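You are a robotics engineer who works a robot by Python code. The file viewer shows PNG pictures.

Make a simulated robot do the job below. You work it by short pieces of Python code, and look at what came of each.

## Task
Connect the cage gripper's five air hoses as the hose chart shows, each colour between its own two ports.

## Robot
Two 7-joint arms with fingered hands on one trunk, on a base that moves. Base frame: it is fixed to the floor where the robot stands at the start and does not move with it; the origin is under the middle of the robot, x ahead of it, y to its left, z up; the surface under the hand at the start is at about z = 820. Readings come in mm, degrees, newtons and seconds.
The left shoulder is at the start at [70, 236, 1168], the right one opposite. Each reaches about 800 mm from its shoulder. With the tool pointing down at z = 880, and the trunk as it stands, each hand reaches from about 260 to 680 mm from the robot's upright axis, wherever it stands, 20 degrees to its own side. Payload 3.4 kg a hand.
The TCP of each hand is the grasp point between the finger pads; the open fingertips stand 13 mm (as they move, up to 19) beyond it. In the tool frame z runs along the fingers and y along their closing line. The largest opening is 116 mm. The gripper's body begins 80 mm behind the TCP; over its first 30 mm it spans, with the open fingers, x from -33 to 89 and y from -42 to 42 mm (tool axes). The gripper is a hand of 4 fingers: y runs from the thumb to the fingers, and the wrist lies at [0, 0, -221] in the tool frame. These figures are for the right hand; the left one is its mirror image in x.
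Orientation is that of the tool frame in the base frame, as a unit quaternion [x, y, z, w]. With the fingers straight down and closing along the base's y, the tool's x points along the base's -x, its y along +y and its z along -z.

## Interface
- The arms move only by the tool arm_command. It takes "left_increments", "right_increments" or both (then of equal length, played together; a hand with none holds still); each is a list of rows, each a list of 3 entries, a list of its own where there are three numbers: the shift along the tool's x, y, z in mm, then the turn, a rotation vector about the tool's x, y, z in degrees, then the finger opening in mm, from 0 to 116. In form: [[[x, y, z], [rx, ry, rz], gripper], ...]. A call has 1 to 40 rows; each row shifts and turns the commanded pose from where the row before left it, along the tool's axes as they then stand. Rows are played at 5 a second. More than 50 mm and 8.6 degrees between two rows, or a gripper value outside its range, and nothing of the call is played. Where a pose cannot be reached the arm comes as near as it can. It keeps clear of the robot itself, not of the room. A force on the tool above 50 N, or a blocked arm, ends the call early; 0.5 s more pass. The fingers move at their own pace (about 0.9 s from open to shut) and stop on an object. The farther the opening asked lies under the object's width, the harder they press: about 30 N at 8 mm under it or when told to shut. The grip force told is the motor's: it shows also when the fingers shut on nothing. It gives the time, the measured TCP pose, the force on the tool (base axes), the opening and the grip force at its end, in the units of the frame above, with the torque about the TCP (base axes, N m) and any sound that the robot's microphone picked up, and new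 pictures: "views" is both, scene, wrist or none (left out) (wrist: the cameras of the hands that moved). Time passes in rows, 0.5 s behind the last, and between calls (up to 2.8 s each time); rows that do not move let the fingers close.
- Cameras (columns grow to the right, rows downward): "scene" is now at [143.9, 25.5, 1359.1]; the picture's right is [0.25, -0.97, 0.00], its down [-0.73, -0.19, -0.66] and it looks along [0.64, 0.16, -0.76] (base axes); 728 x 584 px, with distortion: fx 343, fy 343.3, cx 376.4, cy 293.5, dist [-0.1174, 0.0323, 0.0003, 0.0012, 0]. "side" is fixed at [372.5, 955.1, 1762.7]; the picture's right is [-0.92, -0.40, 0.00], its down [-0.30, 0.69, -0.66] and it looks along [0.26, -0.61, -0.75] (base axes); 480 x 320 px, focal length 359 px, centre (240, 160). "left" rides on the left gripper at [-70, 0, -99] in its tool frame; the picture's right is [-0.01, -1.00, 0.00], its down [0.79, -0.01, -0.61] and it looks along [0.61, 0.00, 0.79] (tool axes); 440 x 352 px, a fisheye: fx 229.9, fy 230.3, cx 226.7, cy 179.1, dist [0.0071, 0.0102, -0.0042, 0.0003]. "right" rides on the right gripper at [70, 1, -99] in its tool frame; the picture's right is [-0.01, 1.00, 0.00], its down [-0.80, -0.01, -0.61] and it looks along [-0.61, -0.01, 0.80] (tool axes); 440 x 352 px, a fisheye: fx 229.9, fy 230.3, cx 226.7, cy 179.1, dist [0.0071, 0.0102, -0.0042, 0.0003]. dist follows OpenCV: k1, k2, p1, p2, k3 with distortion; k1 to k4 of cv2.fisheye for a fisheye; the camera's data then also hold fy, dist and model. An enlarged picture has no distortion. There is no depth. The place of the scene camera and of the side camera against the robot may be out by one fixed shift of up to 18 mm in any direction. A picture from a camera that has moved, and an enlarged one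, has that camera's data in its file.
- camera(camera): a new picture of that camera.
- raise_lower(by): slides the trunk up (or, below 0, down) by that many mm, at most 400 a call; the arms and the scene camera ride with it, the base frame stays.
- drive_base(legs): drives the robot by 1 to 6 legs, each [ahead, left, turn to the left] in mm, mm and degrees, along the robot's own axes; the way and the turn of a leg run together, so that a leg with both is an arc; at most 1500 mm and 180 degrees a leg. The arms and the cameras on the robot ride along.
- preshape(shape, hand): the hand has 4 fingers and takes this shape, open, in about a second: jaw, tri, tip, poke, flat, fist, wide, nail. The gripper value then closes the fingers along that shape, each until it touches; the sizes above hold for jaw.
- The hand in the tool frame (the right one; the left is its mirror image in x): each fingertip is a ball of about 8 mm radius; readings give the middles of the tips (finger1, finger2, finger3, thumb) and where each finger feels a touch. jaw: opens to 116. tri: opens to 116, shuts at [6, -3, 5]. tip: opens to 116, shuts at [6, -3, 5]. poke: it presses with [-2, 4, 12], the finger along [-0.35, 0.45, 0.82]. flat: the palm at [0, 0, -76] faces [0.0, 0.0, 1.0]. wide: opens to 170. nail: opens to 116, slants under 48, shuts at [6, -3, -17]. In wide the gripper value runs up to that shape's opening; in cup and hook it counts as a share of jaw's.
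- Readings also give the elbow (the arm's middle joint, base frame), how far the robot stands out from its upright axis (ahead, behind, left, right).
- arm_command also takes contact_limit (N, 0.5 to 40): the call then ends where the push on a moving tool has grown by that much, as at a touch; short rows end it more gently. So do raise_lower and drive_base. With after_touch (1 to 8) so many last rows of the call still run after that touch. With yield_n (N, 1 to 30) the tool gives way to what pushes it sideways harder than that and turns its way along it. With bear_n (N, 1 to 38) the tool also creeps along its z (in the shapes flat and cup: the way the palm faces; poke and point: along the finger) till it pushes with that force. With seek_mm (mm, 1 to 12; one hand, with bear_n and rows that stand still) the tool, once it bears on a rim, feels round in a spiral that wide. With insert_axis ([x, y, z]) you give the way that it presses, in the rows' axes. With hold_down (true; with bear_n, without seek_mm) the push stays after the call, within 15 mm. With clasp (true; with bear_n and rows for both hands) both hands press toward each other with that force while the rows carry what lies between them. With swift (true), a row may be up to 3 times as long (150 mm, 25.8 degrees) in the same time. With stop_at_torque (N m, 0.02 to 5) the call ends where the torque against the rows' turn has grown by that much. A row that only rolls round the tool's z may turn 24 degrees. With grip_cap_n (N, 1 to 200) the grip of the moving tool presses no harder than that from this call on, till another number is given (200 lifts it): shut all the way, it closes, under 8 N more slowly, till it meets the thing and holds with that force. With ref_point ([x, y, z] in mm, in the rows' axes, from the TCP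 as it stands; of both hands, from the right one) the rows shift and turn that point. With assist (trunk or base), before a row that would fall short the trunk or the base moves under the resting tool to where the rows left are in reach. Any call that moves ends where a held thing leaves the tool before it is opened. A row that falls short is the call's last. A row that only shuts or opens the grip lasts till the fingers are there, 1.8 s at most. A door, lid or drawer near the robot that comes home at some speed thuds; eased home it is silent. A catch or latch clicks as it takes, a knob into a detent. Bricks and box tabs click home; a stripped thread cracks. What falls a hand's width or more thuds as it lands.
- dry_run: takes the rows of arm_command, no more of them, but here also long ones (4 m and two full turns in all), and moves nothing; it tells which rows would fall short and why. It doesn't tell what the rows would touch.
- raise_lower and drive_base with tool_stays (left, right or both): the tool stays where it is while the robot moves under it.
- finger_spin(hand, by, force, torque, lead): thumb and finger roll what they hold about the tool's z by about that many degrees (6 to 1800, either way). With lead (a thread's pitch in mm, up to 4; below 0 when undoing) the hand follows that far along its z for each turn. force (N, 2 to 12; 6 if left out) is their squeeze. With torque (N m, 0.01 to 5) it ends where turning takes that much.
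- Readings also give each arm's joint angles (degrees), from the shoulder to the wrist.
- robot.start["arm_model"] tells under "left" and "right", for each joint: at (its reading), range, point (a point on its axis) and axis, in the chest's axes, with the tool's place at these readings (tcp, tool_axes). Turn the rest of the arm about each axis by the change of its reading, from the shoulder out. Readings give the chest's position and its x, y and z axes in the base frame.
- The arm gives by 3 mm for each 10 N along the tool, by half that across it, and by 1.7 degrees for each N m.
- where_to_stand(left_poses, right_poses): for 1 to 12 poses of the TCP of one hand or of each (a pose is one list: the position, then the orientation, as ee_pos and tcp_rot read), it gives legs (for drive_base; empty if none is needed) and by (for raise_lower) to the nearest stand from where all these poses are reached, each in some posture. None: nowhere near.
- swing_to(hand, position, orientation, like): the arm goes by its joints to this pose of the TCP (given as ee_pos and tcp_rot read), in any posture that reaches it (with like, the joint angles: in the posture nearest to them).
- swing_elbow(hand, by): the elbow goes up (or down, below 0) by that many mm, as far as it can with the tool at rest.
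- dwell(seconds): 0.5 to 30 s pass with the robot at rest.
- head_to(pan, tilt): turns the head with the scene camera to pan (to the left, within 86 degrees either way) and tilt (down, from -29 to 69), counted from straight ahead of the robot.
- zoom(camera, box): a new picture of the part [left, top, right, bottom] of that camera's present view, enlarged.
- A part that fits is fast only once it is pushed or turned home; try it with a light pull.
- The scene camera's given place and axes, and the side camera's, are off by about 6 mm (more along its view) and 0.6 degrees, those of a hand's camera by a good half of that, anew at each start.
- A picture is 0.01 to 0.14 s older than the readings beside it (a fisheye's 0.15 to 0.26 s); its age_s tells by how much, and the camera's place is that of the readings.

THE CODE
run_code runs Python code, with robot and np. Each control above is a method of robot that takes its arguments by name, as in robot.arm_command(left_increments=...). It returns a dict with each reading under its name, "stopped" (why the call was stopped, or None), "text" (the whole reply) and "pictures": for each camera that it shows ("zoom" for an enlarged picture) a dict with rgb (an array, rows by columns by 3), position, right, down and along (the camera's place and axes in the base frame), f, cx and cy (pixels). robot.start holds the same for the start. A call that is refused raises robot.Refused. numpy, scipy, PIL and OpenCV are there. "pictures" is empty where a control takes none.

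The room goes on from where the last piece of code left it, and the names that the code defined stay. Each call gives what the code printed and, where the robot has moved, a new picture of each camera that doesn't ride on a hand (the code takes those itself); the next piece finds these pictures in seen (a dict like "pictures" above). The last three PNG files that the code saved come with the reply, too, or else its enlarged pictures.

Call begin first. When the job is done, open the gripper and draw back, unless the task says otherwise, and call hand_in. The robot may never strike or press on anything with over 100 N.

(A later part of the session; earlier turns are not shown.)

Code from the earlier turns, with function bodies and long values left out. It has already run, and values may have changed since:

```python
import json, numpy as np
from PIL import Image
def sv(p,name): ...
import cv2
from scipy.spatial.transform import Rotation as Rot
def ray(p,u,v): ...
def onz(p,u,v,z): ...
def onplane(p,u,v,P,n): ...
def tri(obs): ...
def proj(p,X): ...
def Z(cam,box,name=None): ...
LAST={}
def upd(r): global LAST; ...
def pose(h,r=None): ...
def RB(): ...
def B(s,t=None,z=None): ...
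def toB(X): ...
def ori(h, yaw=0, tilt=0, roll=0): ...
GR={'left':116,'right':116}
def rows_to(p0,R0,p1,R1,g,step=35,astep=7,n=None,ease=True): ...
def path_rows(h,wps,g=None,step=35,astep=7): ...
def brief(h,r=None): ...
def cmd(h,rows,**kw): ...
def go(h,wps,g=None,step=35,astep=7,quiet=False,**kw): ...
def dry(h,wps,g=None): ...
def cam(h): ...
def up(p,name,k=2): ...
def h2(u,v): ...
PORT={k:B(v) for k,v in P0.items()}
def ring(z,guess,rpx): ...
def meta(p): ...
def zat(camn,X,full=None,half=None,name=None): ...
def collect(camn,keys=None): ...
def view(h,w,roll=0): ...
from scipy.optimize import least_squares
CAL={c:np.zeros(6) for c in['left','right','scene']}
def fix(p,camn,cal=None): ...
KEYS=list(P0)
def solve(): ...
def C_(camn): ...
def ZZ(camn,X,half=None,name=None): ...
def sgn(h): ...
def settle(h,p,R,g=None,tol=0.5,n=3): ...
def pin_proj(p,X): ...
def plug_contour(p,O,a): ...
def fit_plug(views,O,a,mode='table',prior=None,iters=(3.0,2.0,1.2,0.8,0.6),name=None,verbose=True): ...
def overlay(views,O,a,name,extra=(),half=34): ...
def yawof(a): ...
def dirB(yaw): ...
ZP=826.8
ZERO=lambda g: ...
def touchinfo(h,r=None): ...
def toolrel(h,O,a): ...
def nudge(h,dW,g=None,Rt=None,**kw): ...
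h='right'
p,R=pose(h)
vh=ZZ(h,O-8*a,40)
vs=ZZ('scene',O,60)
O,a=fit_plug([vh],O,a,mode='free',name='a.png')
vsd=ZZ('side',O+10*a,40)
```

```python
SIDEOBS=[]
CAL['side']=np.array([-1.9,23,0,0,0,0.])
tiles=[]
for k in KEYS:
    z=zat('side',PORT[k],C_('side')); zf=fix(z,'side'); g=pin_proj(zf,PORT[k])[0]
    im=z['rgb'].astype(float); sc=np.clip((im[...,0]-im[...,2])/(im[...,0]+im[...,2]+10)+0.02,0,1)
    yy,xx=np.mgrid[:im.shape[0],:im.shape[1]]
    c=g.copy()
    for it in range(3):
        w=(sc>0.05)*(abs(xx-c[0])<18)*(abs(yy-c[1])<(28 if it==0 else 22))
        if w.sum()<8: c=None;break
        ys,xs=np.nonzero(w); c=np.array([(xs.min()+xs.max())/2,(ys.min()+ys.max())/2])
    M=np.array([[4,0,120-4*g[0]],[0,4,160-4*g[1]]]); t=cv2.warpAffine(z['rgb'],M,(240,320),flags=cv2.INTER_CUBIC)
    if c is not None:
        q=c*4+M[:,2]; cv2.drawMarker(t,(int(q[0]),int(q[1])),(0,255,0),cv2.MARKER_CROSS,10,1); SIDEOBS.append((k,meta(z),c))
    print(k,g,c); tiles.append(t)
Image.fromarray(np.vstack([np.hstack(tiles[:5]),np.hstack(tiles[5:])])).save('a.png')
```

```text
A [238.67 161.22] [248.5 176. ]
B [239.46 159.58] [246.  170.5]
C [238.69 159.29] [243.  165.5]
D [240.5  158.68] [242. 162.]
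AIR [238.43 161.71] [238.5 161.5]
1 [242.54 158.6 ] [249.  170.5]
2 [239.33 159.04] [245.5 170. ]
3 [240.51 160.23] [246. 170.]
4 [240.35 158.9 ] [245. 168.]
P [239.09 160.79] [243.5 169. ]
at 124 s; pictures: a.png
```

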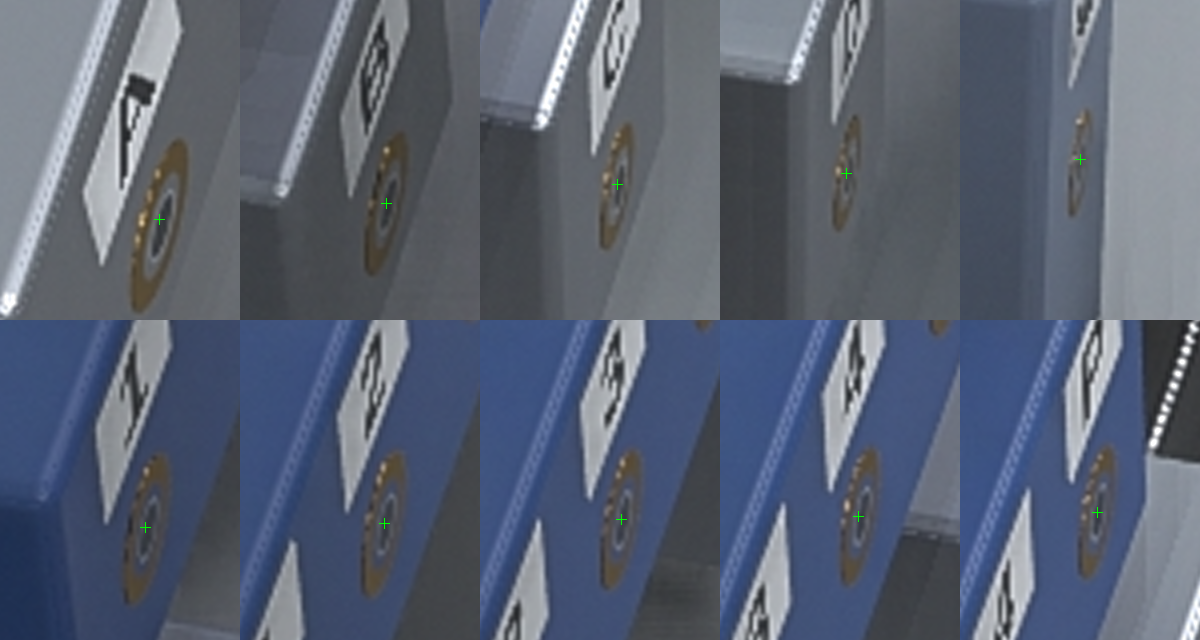

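```python
adj={'A':(1,1.75),'B':(.5,.25),'C':(.5,.75),'D':(.5,0),'AIR':(.25,1),'1':(1,.25),'2':(.75,.25),'3':(.5,.25),'4':(1,.25),'P':(.5,.25)}
def rs(x): return np.r_[np.concatenate([(pin_proj(fix(p,'side',x),PORT[k])[0]-c-adj[k])/0.4 for k,p,c in SIDEOBS]),x[:3]/12,x[3:]/0.6]
s=least_squares(rs,CAL['side']); CAL['side']=s.x; print(s.x,(s.fun[:20]*.4).reshape(-1,2).T)
def port_local(h,k,z=None):
    # the port as this hand camera sees it now, on the known face plane
    zr=zat(h,PORT[k],C_(h)); z=fix(zr,h); g=pin_proj(z,PORT[k])[0]; dist=(PORT[k]-z['position'])@z['along']
    b=ring(z,g,9.1*z['f']/dist)
    if not b: return None
    # centre from the back-projected ellipses
    out=[]
    for e in b[1:]:
        pts=cv2.ellipse2Poly((int(e[0][0]*100),int(e[0][1]*100)),(int(e[1][0]*50),int(e[1][1]*50)),int(round(e[2])),0,360,10)/100.
        Xs=np.array([toB(onplane(z,u,v,PORT[k],B(1,0,0))) for u,v in pts])
        A=np.c_[2*Xs[:,1:],np.ones(len(Xs))]; sol=np.linalg.lstsq(A,(Xs[:,1:]**2).sum(1),rcond=None)[0]
        out.append([Xs[0,0],sol[0],sol[1]])
    return B(np.mean(out,0))
HELD={}
def measure(h,name=None,extra=(),use=('side',),iters=(2.0,1.2,0.8,0.6)):
    p,R=pose(h); O=p+R@HELD[h][0]; a=R@HELD[h][1]
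    vs=[ZZ(h,O-8*a,40)]+[ZZ(c,O,40 if c!='scene' else 60) for c in use]
    O,a=fit_plug(vs,O,a,mode='free',iters=iters); HELD[h]=toolrel(h,O,a)
    print('  held',HELD[h],'O',toB(O),'a',toB(a))
    if name: overlay(vs,O,a,name,extra,half=36)
    return O,a
HELD[h]=toolrel(h,O,a)
O,a=measure(h,'a.png',[PORT['AIR']]); pl_=port_local(h,'AIR'); print(toB(pl_),toB(PORT['AIR']))
```

```text
[-11.01  10.48   3.9   -0.43   0.32   0.18] [[ 0.15  0.06 -0.47  0.13  0.21  0.05 -0.11  0.1  -0.11 -0.01]
 [-0.06  0.01  0.09  0.18 -0.03  0.2   0.04  0.05 -0.16 -0.32]]
  fit n 118 inliers 63 per view [40, 23]
  held (array([-39.34,  -1.45,  11.04]), array([-1.  , -0.08,  0.01])) O [ 700.45 -264.75  873.08] a [ 1.   -0.09 -0.01]
[ 742.11 -262.45  872.99] [ 742.11 -263.08  873.36]
at 124 s; pictures: a.png
```

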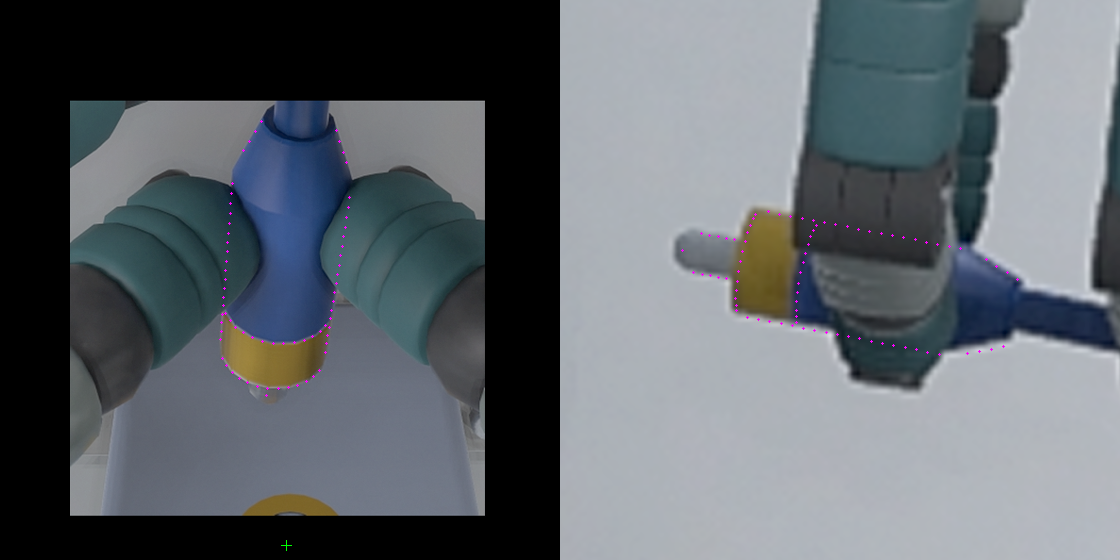

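```python
def aim_pose(h,Ot,roll=0,extra_tilt=0):
    o,a=HELD[h]; R0=ori(h,0,extra_tilt,roll); a0=R0@a; n=B(1,0,0)
    ax=np.cross(a0,n); R=Rot.from_rotvec(ax/max(1e-9,np.linalg.norm(ax))*np.arcsin(np.linalg.norm(ax))).as_matrix()@R0
    return Ot-R@o,R
N=B(1,0,0)
tgt=PORT['AIR']
p1,R1=aim_pose(h,tgt-N*14)
go(h,[(p1,R1)],step=8,astep=3); upd(robot.dwell(seconds=0.5))
O,a=measure(h,'a.png',[tgt]); pl_=port_local(h,'AIR'); print('port',pl_ if pl_ is None else toB(pl_),toB(tgt),'tip',toB(O+9*a)); print(touchinfo(h))
```

```text
right t=124.9 B=[ 686.3  -264.91  883.4 ] yaw,pitch,roll=[ 4.93 -0.67 -0.2 ] F=[0.31 0.05 0.  ] gap=0.9 gf=20.2 stop=None j=[83.3, 54.4, -91.3, 76.1, 87.4, -81.7, -73.7] el=[ 392.69 -346.09 1146.3 ]
  fit n 123 inliers 81 per view [42, 39]
  held (array([-40.35,  -1.38,  10.37]), array([-1.  , -0.08,  0.01])) O [ 727.02 -262.39  873.79] a [ 1.  0. -0.]
port None [ 742.11 -263.08  873.36] tip [ 736.02 -262.36  873.79]
tips [[18.7, 11.4, 5.0], [-20.3, 12.2, 3.6], [-19.6, -10.2, 5.2], [19.1, -5.3, 4.9]] touch [None, [-18.5, 7.7, 5.2], [-18.9, -5.6, 5.3], None]
at 126 s; pictures: scene, side, a.png
```

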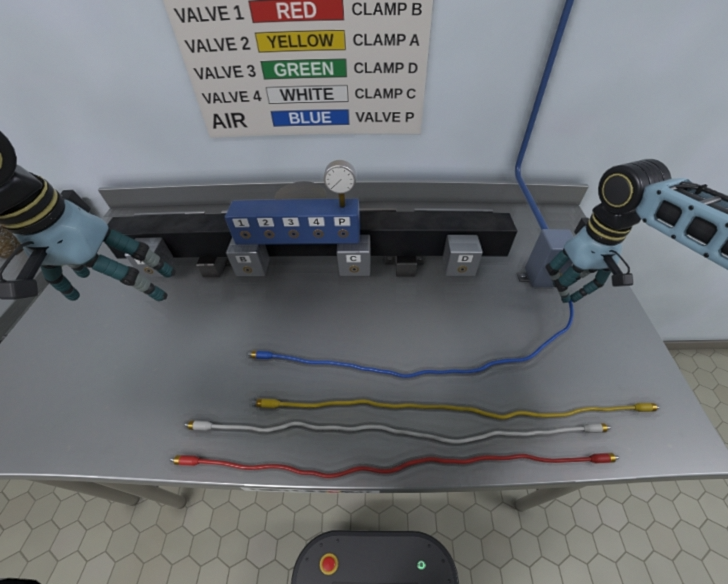

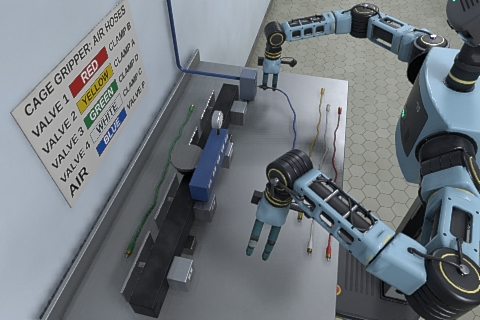

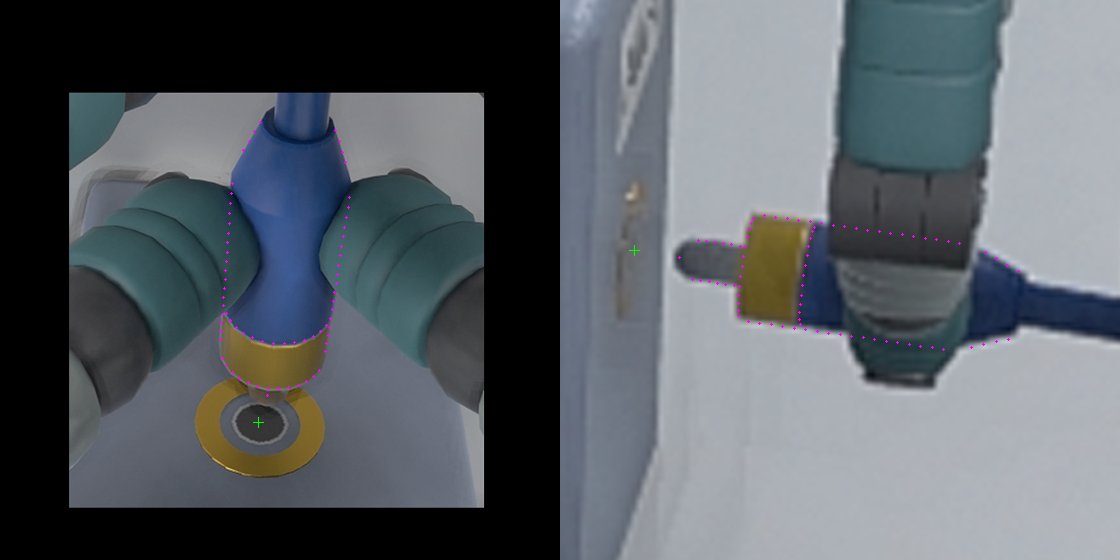

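```python
def push(h,dist,step=1.5,side=np.zeros(3),**kw):
    p,R=pose(h); n=int(np.ceil(abs(dist)/step)); g=GR[h]
    rows=[[list(map(float,R.T@(N*dist/n+(np.array(side) if i==0 else 0)))),[0,0,0],g] for i in range(n)]
    r=cmd(h,rows,**kw); p,R=pose(h)
    print('  O now',toB(p+R@HELD[h][0]),'F',toB(r[h+'_wrist_force']),'stop',(r['stopped'] or '')[:70]); return r
r=push(h,17,side=B(0,-0.4,-0.4),contact_limit=6); print(r['text'][-500:])
upd(robot.dwell(seconds=0.5)); print(brief(h),touchinfo(h))
O,a=measure(h,'a.png',[tgt])
```

```text
O now [ 735.78 -264.62  872.49] F [-3.01 -0.39 -0.1 ] stop stopped in row 10 (right hand): the force on the tool changed by as mu
 allow a turn about the tool's z of: [240.0, -90.0]
trunk travel left (down, up): [-675.0, 265.0]
robot x, y, heading: [125.5, 121.8, 9.3]
stands out: [601.0, 263.0, 570.0, 495.0]
chest position: [126.6, 120.9, 1167.5]
chest axes: [[0.9867, 0.1628, -0.0022], [-0.1628, 0.9867, -0.0002], [0.0021, 0.0005, 1.0]]
head pan, tilt: [0.0, 50.0]
stopped in row 10 (right hand): the force on the tool changed by as much as was asked; the commanded pose now lies on the row's line, as far along as the tool got
right t=128.9 B=[ 695.33 -266.69  882.6 ] yaw,pitch,roll=[ 4.93 -0.78 -0.22] F=[-1.65 -0.55 -0.49] gap=0.9 gf=19.7 stop=None j=[83.2, 52.0, -90.8, 72.2, 87.4, -81.9, -75.2] el=[ 397.94 -339.29 1146.  ] tips [[18.7, 11.4, 5.0], [-20.3, 12.2, 3.6], [-19.6, -10.2, 5.2], [19.1, -5.3, 4.9]] touch [None, [-18.2, 7.0, 4.7], [-19.4, -6.4, 4.4], None]
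  fit n 116 inliers 71 per view [35, 36]
  held (array([-41.14,   0.2 ,  10.07]), array([-0.99, -0.11,  0.09])) O [ 736.43 -262.99  873.09] a [ 1.   -0.02 -0.08]
at 129 s; pictures: scene, side, a.png
```

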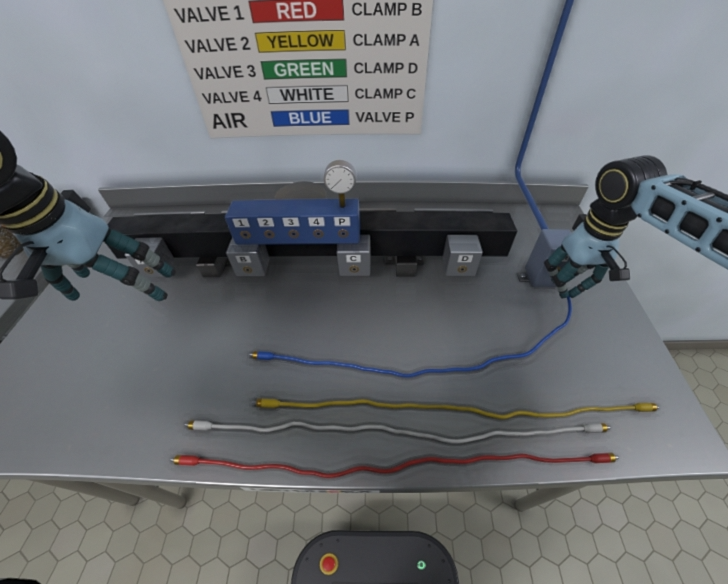

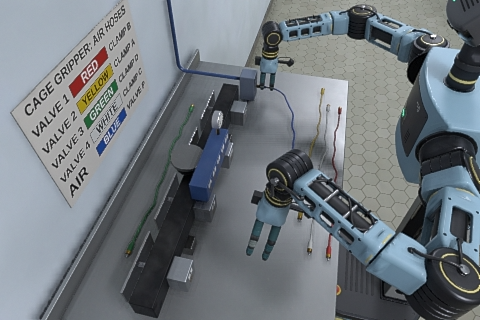

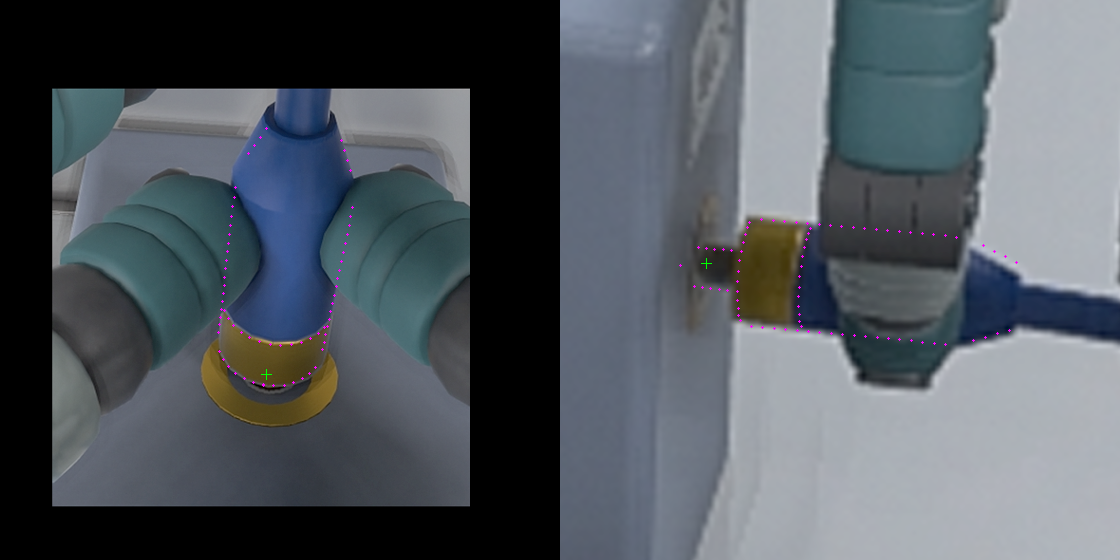

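```python
HELD[h]=(np.array([-40,-1.4,10.5]),np.array([-1,-.08,.01]))
r=push(h,10,step=1.0,side=B(0,0.5,0.3),contact_limit=14); print(r['text'][-300:]); print([k for k in r if k not in robot.start])
upd(robot.dwell(seconds=0.5)); print(brief(h),touchinfo(h))
O,a=measure(h,'a.png',[tgt])
```

```text
!! heard: snap
  O now [ 743.74 -262.63  872.48] F [-12.21  -1.32  -0.1 ] stop 
0]
trunk travel left (down, up): [-675.0, 265.0]
robot x, y, heading: [125.5, 121.8, 9.3]
stands out: [607.0, 263.0, 569.0, 487.0]
chest position: [123.5, 119.2, 1168.1]
chest axes: [[0.9867, 0.1625, -0.0002], [-0.1625, 0.9867, -0.0001], [0.0002, 0.0002, 1.0]]
head pan, tilt: [0.0, 50.0]
heard: snap
['right_touch', "right joints allow a turn about the tool's z of", 'heard']
right t=131.7 B=[ 703.68 -264.8   882.3 ] yaw,pitch,roll=[ 5.17 -0.54 -0.3 ] F=[-12.54  -0.48  -0.29] gap=0.9 gf=19.5 stop=None j=[83.0, 49.8, -90.5, 68.5, 87.6, -82.3, -76.7] el=[ 403.53 -334.58 1142.7 ] tips [[19.1, 10.6, 4.2], [-20.3, 12.2, 3.6], [-19.6, -10.2, 5.2], [19.1, -5.3, 4.9]] touch [None, [-18.7, 7.0, 4.6], [-18.3, -5.9, 4.5], None]
  fit n 113 inliers 81 per view [42, 39]
  held (array([-38.41,  -1.54,   8.3 ]), array([-1.  , -0.1 ,  0.01])) O [ 742.15 -262.91  874.37] a [ 1.   -0.01  0.  ]
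at 132 s; pictures: scene, side, a.png
```

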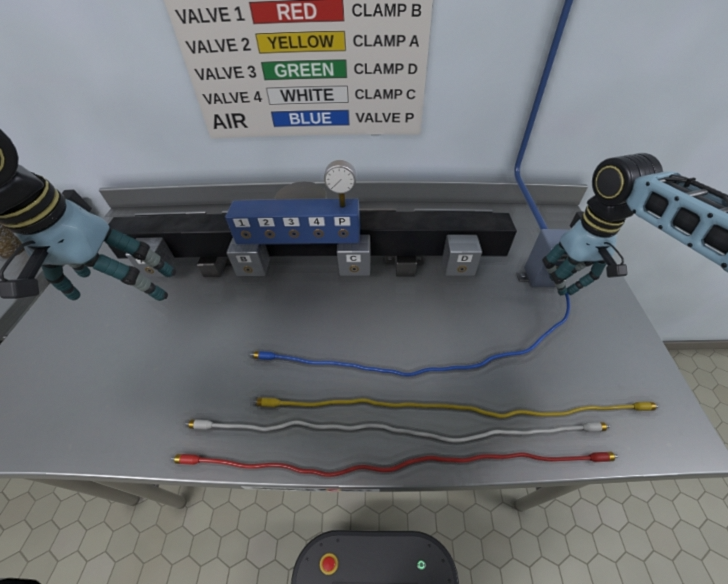

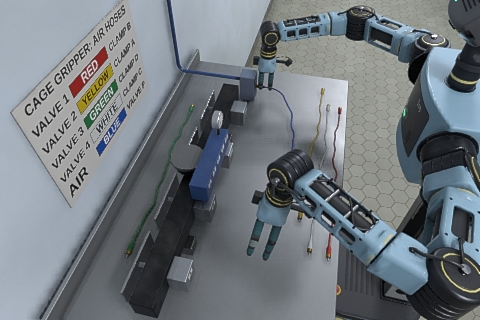

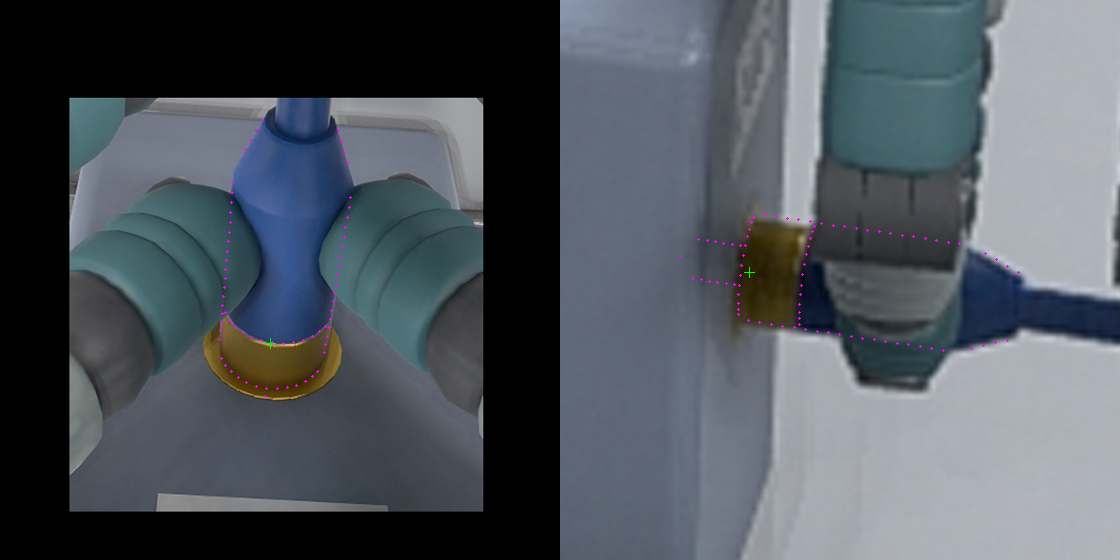

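```python
def Fb(h):
    r=LAST; return toB(r.get(h+'_mean force',r[h+'_wrist_force']))
def tug(h,fmax=3.0,maxd=6):
    d=0; log=[]
    while d<maxd:
        f=Fb(h)[0]; st=1.0 if f<-5 else 0.5
        p,R=pose(h); g=GR[h]
        r=cmd(h,[[list(map(float,R.T@(-N*st))),[0,0,0],g],ZERO(g),ZERO(g)]); d+=st
        f=Fb(h)[0]; log.append((d,round(float(f),1),round(float(toB(pose(h)[0])[0]),1)))
        if f>fmax: break
    print('  tug',log); return f>fmax
print(tug(h))
O,a=measure(h,'a.png',[tgt])
```

```text
tug [(1.0, -12.2, 703.7), (2.0, -8.9, 703.5), (3.0, -7.1, 703.4), (4.0, -4.7, 703.3), (4.5, -4.9, 703.3), (5.0, -2.1, 702.4), (5.5, 0.3, 702.2), (6.0, 2.5, 702.1)]
False
  fit n 112 inliers 66 per view [38, 28]
  held (array([-39.93,  -1.18,   9.7 ]), array([-1.  , -0.1 ,  0.02])) O [ 742.11 -263.    874.02] a [ 1.   -0.01  0.  ]
at 137 s; pictures: scene, side, a.png
```

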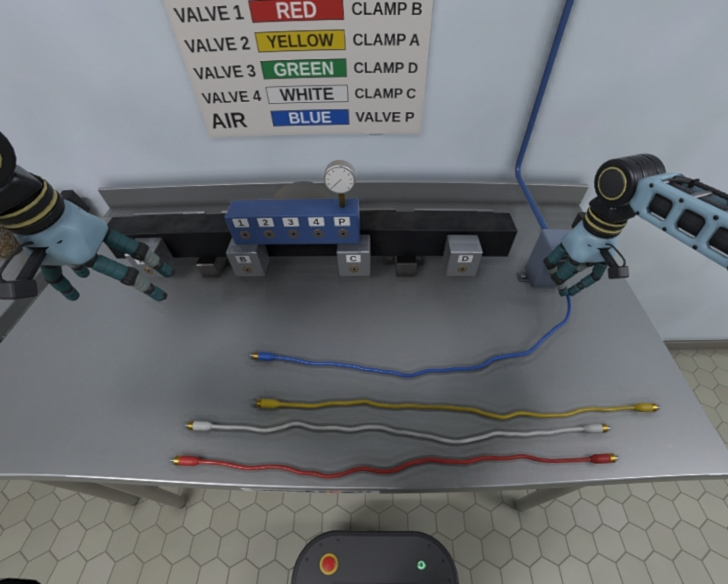

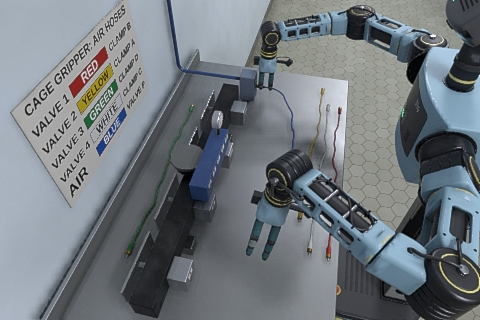

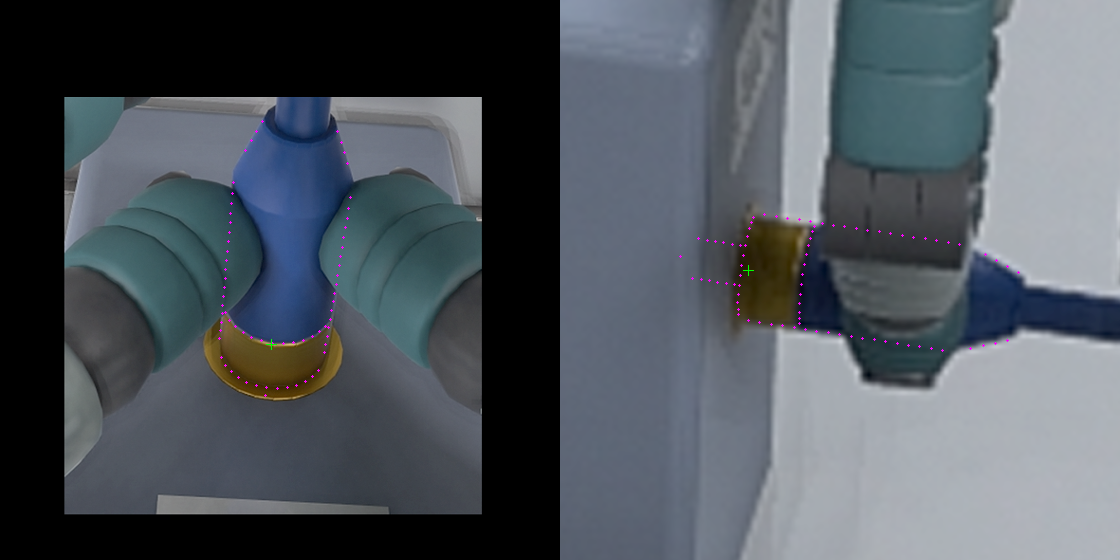

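```python
def release(h,g=26,upz=70,back=0):
    p,R=pose(h)
    f=Fb(h)[0]
    if f>1: cmd(h,[[list(map(float,R.T@(N*min(1.2,f*0.25)))),[0,0,0],GR[h]]])
    cmd(h,[ZERO(g),ZERO(g),ZERO(g)])
    p,R=pose(h)
    go(h,[(p+[0,0,25]-N*3,R),(p+[0,0,upz]-N*(12+back),R)],step=12,contact_limit=5)
release('right')
go('right',[(B(600,-250,1000),ori('right',-20))])
h='left'
print(dry(h,[(B(494,240,890),ori(h,90))]))
go(h,[(B(500,300,960),ori(h,70)),(B(494,235,885),ori(h,90))],g=34); upd(robot.dwell(seconds=0.5))
O,a=fit_plug([ZZ(h,B(494,270,ZP),45)],B(494,280,ZP),dirB(90),name='a.png',iters=(5,4,3,2,1.2,.8,.6)); print(toB(O),yawof(a))
up(C_(h),'b.png')
```

```text
right t=142.3 B=[ 691.39 -263.67  954.7 ] yaw,pitch,roll=[ 5.17 -1.01 -0.25] F=[-0.11  0.53 -0.4 ] gap=27.6 gf=0.2 stop=None j=[88.9, 54.4, -86.7, 76.2, 88.3, -91.2, -73.8] el=[ 393.17 -350.94 1166.4 ]
right t=144.4 B=[ 599.16 -251.75  999.4 ] yaw,pitch,roll=[-19.99   0.33  -0.14] F=[1.15 0.21 0.4 ] gap=27.6 gf=0.2 stop=None j=[91.8, 69.9, -83.4, 102.6, 92.4, -98.2, -37.7] el=[ 327.72 -392.12 1180.7 ]
every row is in reach
left fingertips at the last pose, as now bent (base frame): [[513.0, 314.0, 885.0], [507.0, 351.0, 886.0], [377.0, 328.0, 886.0], [383.0, 291.0, 885.0]]
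left t=147.7 B=[494.5  234.96 886.7 ] yaw,pitch,roll=[89.93 -0.26  0.22] F=[-0.02 -0.1  -0.4 ] gap=33.3 gf=0.0 stop=None j=[-59.8, 141.4, 46.4, 129.0, 94.9, -57.9, 80.3] el=[ 423.46  484.77 1268.2 ]
  fit n 74 inliers 66 per view [66]
[495.77 281.03 826.8 ] 88.35623003678121
at 148 s; pictures: scene, side, a.png, b.png
```

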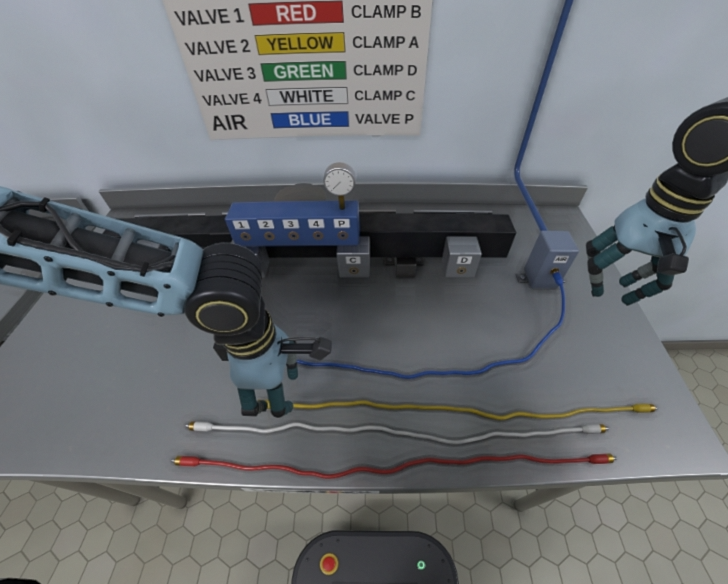

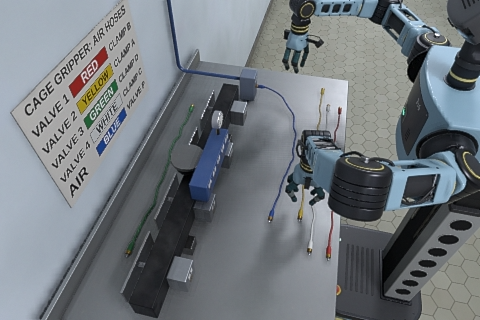

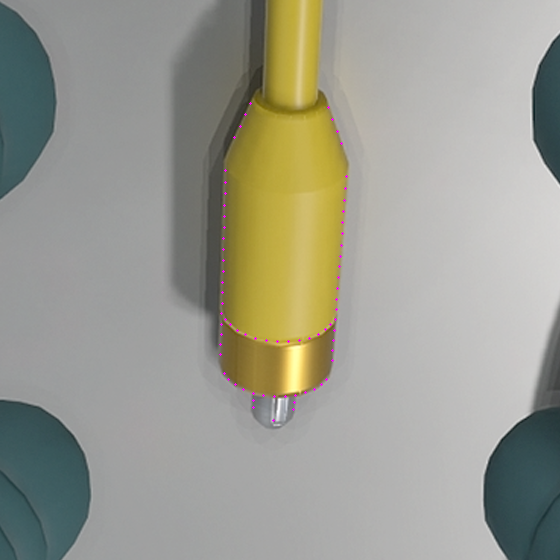

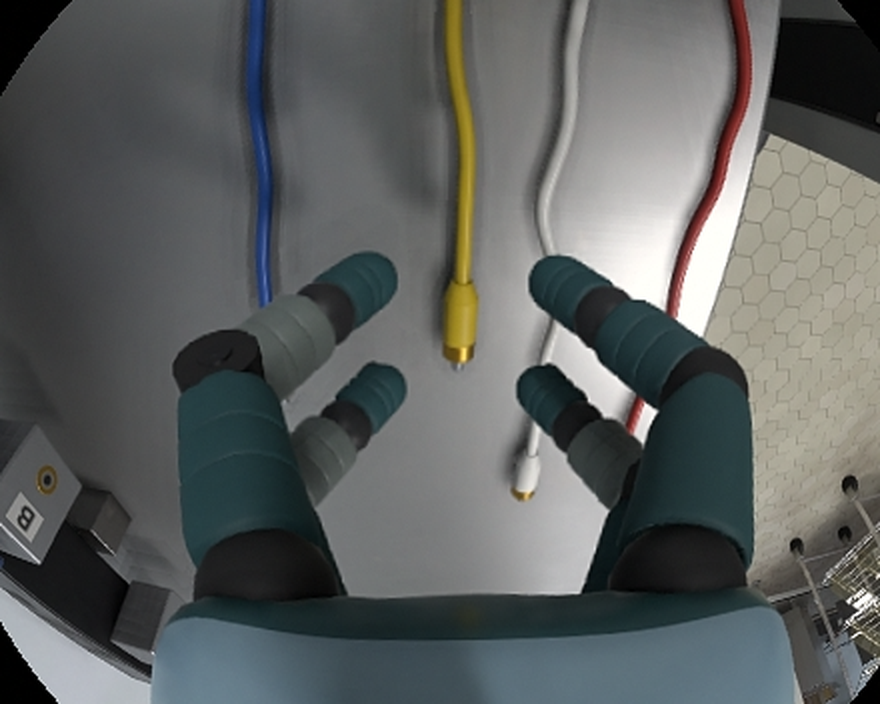

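```python
def grasp(h,O,a,back=19,gopen=24,name='a.png'):
    Rg=ori(h,yawof(a),0); tcp=O-a*(back+19); tcp[2]=838
    t=dry(h,[(tcp,Rg)]); assert 'every row' in t,t
    go(h,[(tcp+[0,0,18],Rg)],g=gopen,quiet=True); settle(h,tcp+[0,0,2],Rg,tol=1.0,n=2)
    for i in range(3):
        O,a=fit_plug([ZZ(h,O-12*a,45)],O,a,iters=(2,1.2,.8,.6)); o,al=toolrel(h,O,a); print('  rel',o,al)
        ex=o[0]-sgn(h)*(back+19); ey=o[1]-al[1]*back
        if abs(ex)<1.6 and abs(ey)<1.1: break
        p,R=pose(h); nudge(h,R@np.array([ex,ey,0])*0.8)
    r=cmd(h,[ZERO(gopen)]*8,bear_n=4); print(' ',brief(h)[:125]); print('  ',touchinfo(h))
    r=cmd(h,[ZERO(0)]*5,bear_n=4,grip_cap_n=8); print('  ',r[h+'_grasp_force'],touchinfo(h))
    for cap in [8,14,20]:
        r=cmd(h,[ZERO(0)]*4,grip_cap_n=cap)
    print(' ',brief(h)[:125]); print('  ',touchinfo(h))
    HELD[h]=(np.array([sgn(h)*(back+19),0,8.5]),np.array([sgn(h),0,0.]))
    return O,a
def lift(h,name='a.png'):
    r=cmd(h,[[[0,0,-3],[0,0,0],0]]*3+[[[0,0,-8],[0,0,0],0]]*2+[ZERO(0)]*2); print('  lifted',r[h+'_grasp_force'],touchinfo(h))
    O,a=measure(h,use=(),iters=(3,2,1.2,.8,.6)); up(C_(h),name)
O,a=grasp(h,O,a); lift(h)
```

```text
fit n 72 inliers 53 per view [53]
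  rel [35.54 -0.22 14.04] [1.   0.02 0.  ]
  fit n 70 inliers 66 per view [66]
  rel [36.99 -1.44 12.74] [ 1. -0.  0.]
  fit n 70 inliers 63 per view [63]
  rel [39.21  1.78 12.27] [ 1.   -0.01  0.  ]
  left t=154.0 B=[493.93 242.16 833.3 ] yaw,pitch,roll=[88.3  -0.23 -0.26] F=[-0.05  0.16  2.28] gap=24.1 gf=0.1 stop=None j=[-
   tips [[-19.0, 20.5, 4.3], [18.6, 19.6, 4.8], [18.8, -20.4, 4.1], [-18.9, -20.1, 4.3]] touch [None, [17.5, 22.4, 14.1], None, [-19.9, -21.2, 14.2]]
   7.9 tips [[-19.8, 10.6, 6.4], [19.2, 11.2, 4.5], [19.0, -13.2, 4.9], [-17.9, -7.1, 6.2]] touch [None, [17.9, 6.2, 6.3], [18.6, -6.9, 7.6], [-19.8, -7.5, 14.8]]
  left t=158.7 B=[492.98 241.92 834.6 ] yaw,pitch,roll=[88.3  -0.23 -0.26] F=[-0.95 -0.26  4.82] gap=0.0 gf=20.1 stop=None j=[-
   tips [[-19.2, 10.2, 5.2], [19.1, 10.2, 3.6], [19.3, -12.3, 4.1], [-17.9, -7.1, 6.2]] touch [None, [17.5, 4.9, 5.9], [19.7, -9.1, 5.4], [-21.7, -8.3, 15.7]]
  lifted 19.8 tips [[-19.2, 10.2, 5.2], [19.1, 10.2, 3.6], [19.3, -12.3, 4.1], [-17.9, -7.1, 6.2]] touch [None, [18.2, 4.6, 5.5], [19.3, -8.3, 6.0], None]
  fit n 45 inliers 42 per view [42]
  held (array([36.29, -1.89,  8.63]), array([ 0.99, -0.06,  0.09])) O [492.86 277.97 851.11] a [-0.03  1.   -0.09]
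at 160 s; pictures: scene, side, a.png
```

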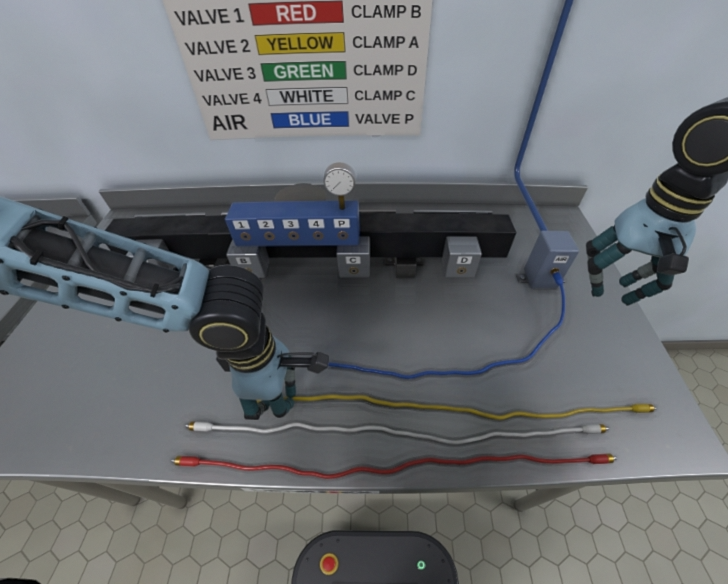

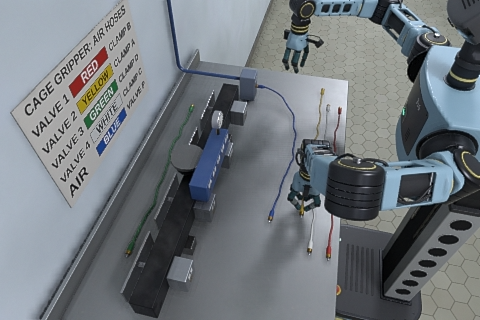

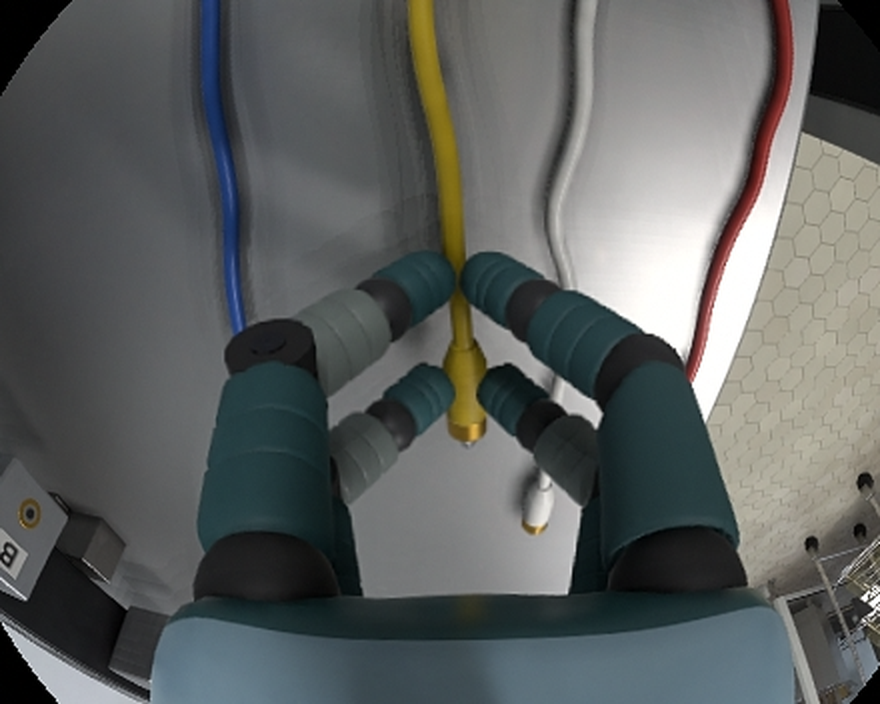

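```python
wps=[(B(497,420,868),ori(h,90)),(B(510,550,875),ori(h,75)),(B(580,575,885),ori(h,35)),(B(660,549,883),ori(h,0))]
t=dry(h,wps); print(t); assert 'every row' in t
go(h,wps,step=20,astep=5); upd(robot.dwell(seconds=0.6)); print(touchinfo(h))
tgt=PORT['A']
O,a=measure(h,'a.png',[tgt],iters=(3,2,1.2,.8,.6)); pl_=port_local(h,'A'); print('port',pl_ if pl_ is None else toB(pl_),toB(tgt)); up(C_(h),'b.png')
```

```text
every row is in reach
left fingertips at the last pose, as now bent (base frame): [[539.0, 641.0, 876.0], [577.0, 648.0, 878.0], [573.0, 669.0, 878.0], [537.0, 658.0, 876.0]]
left t=167.4 B=[659.84 549.84 881.  ] yaw,pitch,roll=[-0.02  0.36 -0.2 ] F=[ 0.38  0.44 -1.1 ] gap=0.0 gf=8.2 stop=None j=[-61.1, 127.0, 29.1, 72.7, 120.7, -62.5, -86.8] el=[ 385.08  538.87 1232.8 ]
tips [[-19.6, 11.3, 5.7], [19.5, 5.4, 3.4], [19.3, -8.2, 3.5], [-18.6, -6.6, 7.0]] touch None
  fit n 25 inliers 11 per view [4, 7]
  held (array([31.62,  0.8 ,  4.32]), array([0.99, 0.04, 0.11])) O [691.51 548.86 876.45] a [ 0.99 -0.04 -0.12]
port [742.27 549.57 874.39] [742.27 549.18 874.69]
at 169 s; pictures: scene, side, a.png, b.png
```

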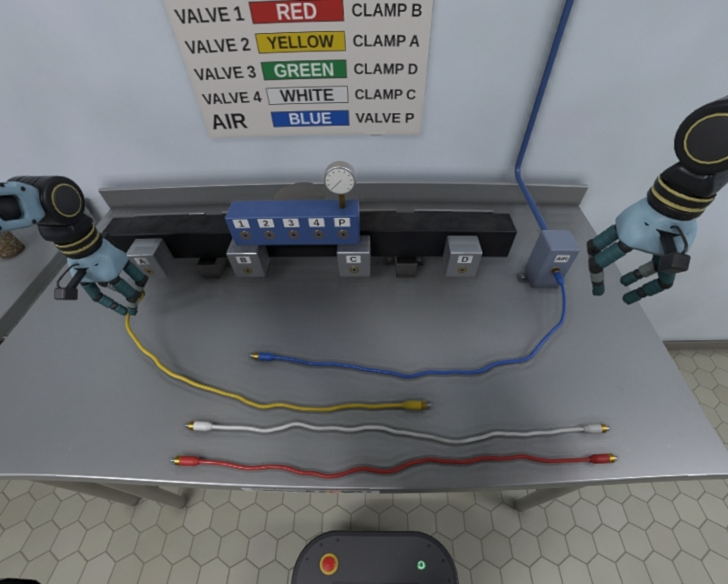

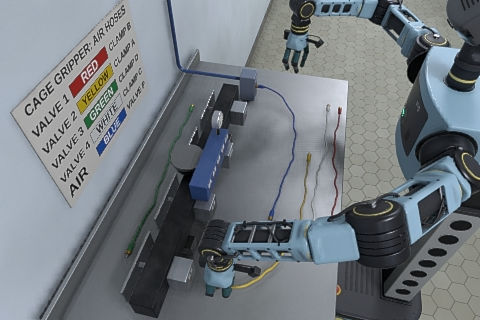

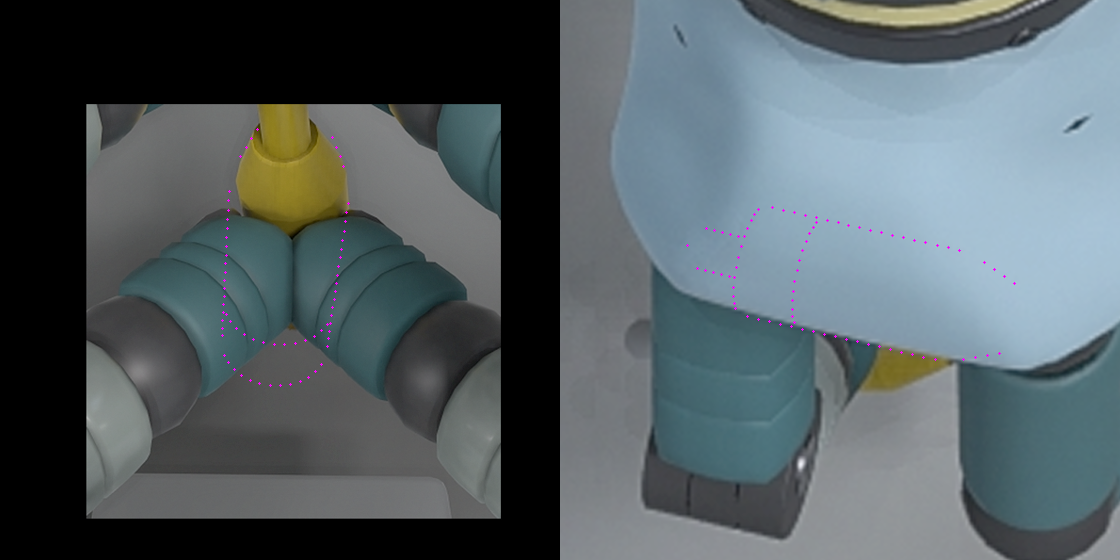

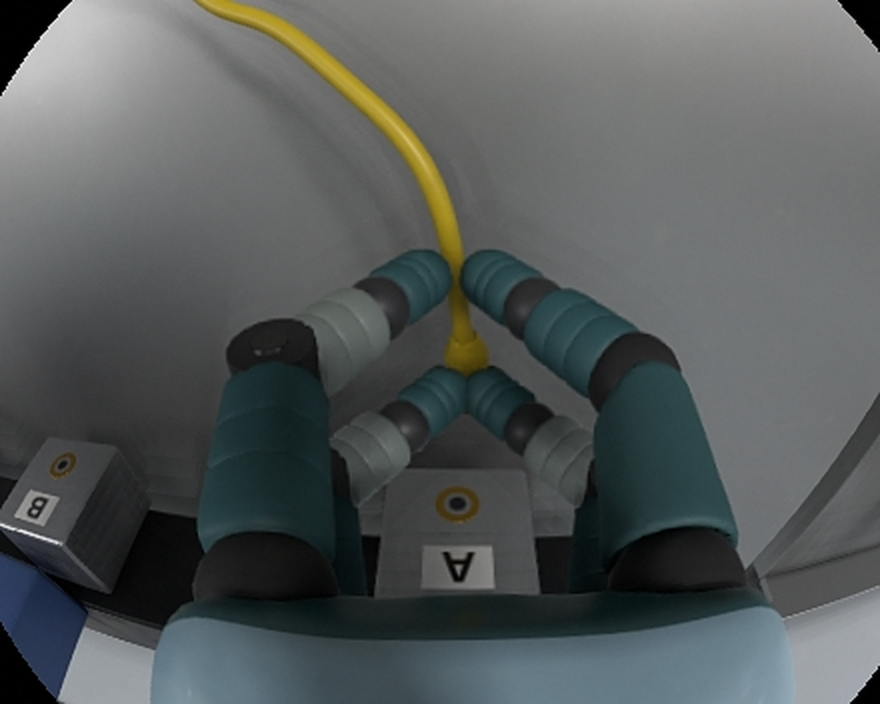

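```python
p,R=pose(h)
go(h,[(B(645,549,856),R)],step=10)
r=cmd(h,[[[0,0,2],[0,0,0],0]]*10,contact_limit=2); print(brief(h)[:130])
cmd(h,[ZERO(24)]*3)
p,R=pose(h); go(h,[(p+[0,0,45]-N*5,R)],step=15)
r=upd(robot.preshape(shape='nail',hand=h)); cmd(h,[ZERO(26)]*3,grip_cap_n=200); print(touchinfo(h))
up(C_(h),'b.png')
O,a=fit_plug([ZZ(h,B(672,549,ZP),45)],B(680,549,ZP),dirB(0),name='a.png',iters=(6,5,4,3,2,1.2,.8,.6)); print(toB(O),yawof(a))
```

```text
left t=170.6 B=[646.8  548.97 856.9 ] yaw,pitch,roll=[ 0.09  0.25 -0.21] F=[-0.17 -0.38 -0.2 ] gap=0.0 gf=4.8 stop=None j=[-61.8, 126.6, 25.1, 76.0, 121.0, -56.7, -86.0] el=[ 381.51  542.84 1231.4 ]
left t=172.7 B=[646.33 547.42 845.6 ] yaw,pitch,roll=[ 0.09  0.25 -0.21] F=[0.84 0.16 0.4 ] gap=0.0 gf=5.2 stop=stopped in row 8 (
left t=175.4 B=[640.99 547.64 890.9 ] yaw,pitch,roll=[0.21 0.11 0.01] F=[ 0.16 -0.23  0.  ] gap=23.5 gf=0.2 stop=None j=[-53.5, 123.8, 24.0, 80.2, 118.3, -61.9, -84.1] el=[ 362.73  549.87 1248.7 ]
tips [[-19.2, 19.5, -18.8], [19.3, 20.1, -17.7], [18.7, -21.0, -17.6], [-18.3, -20.9, -16.6]] touch None
  fit n 20 inliers 14 per view [14]
[675.18 558.84 826.8 ] 16.927495088231982
at 179 s; pictures: scene, side, b.png, a.png
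```

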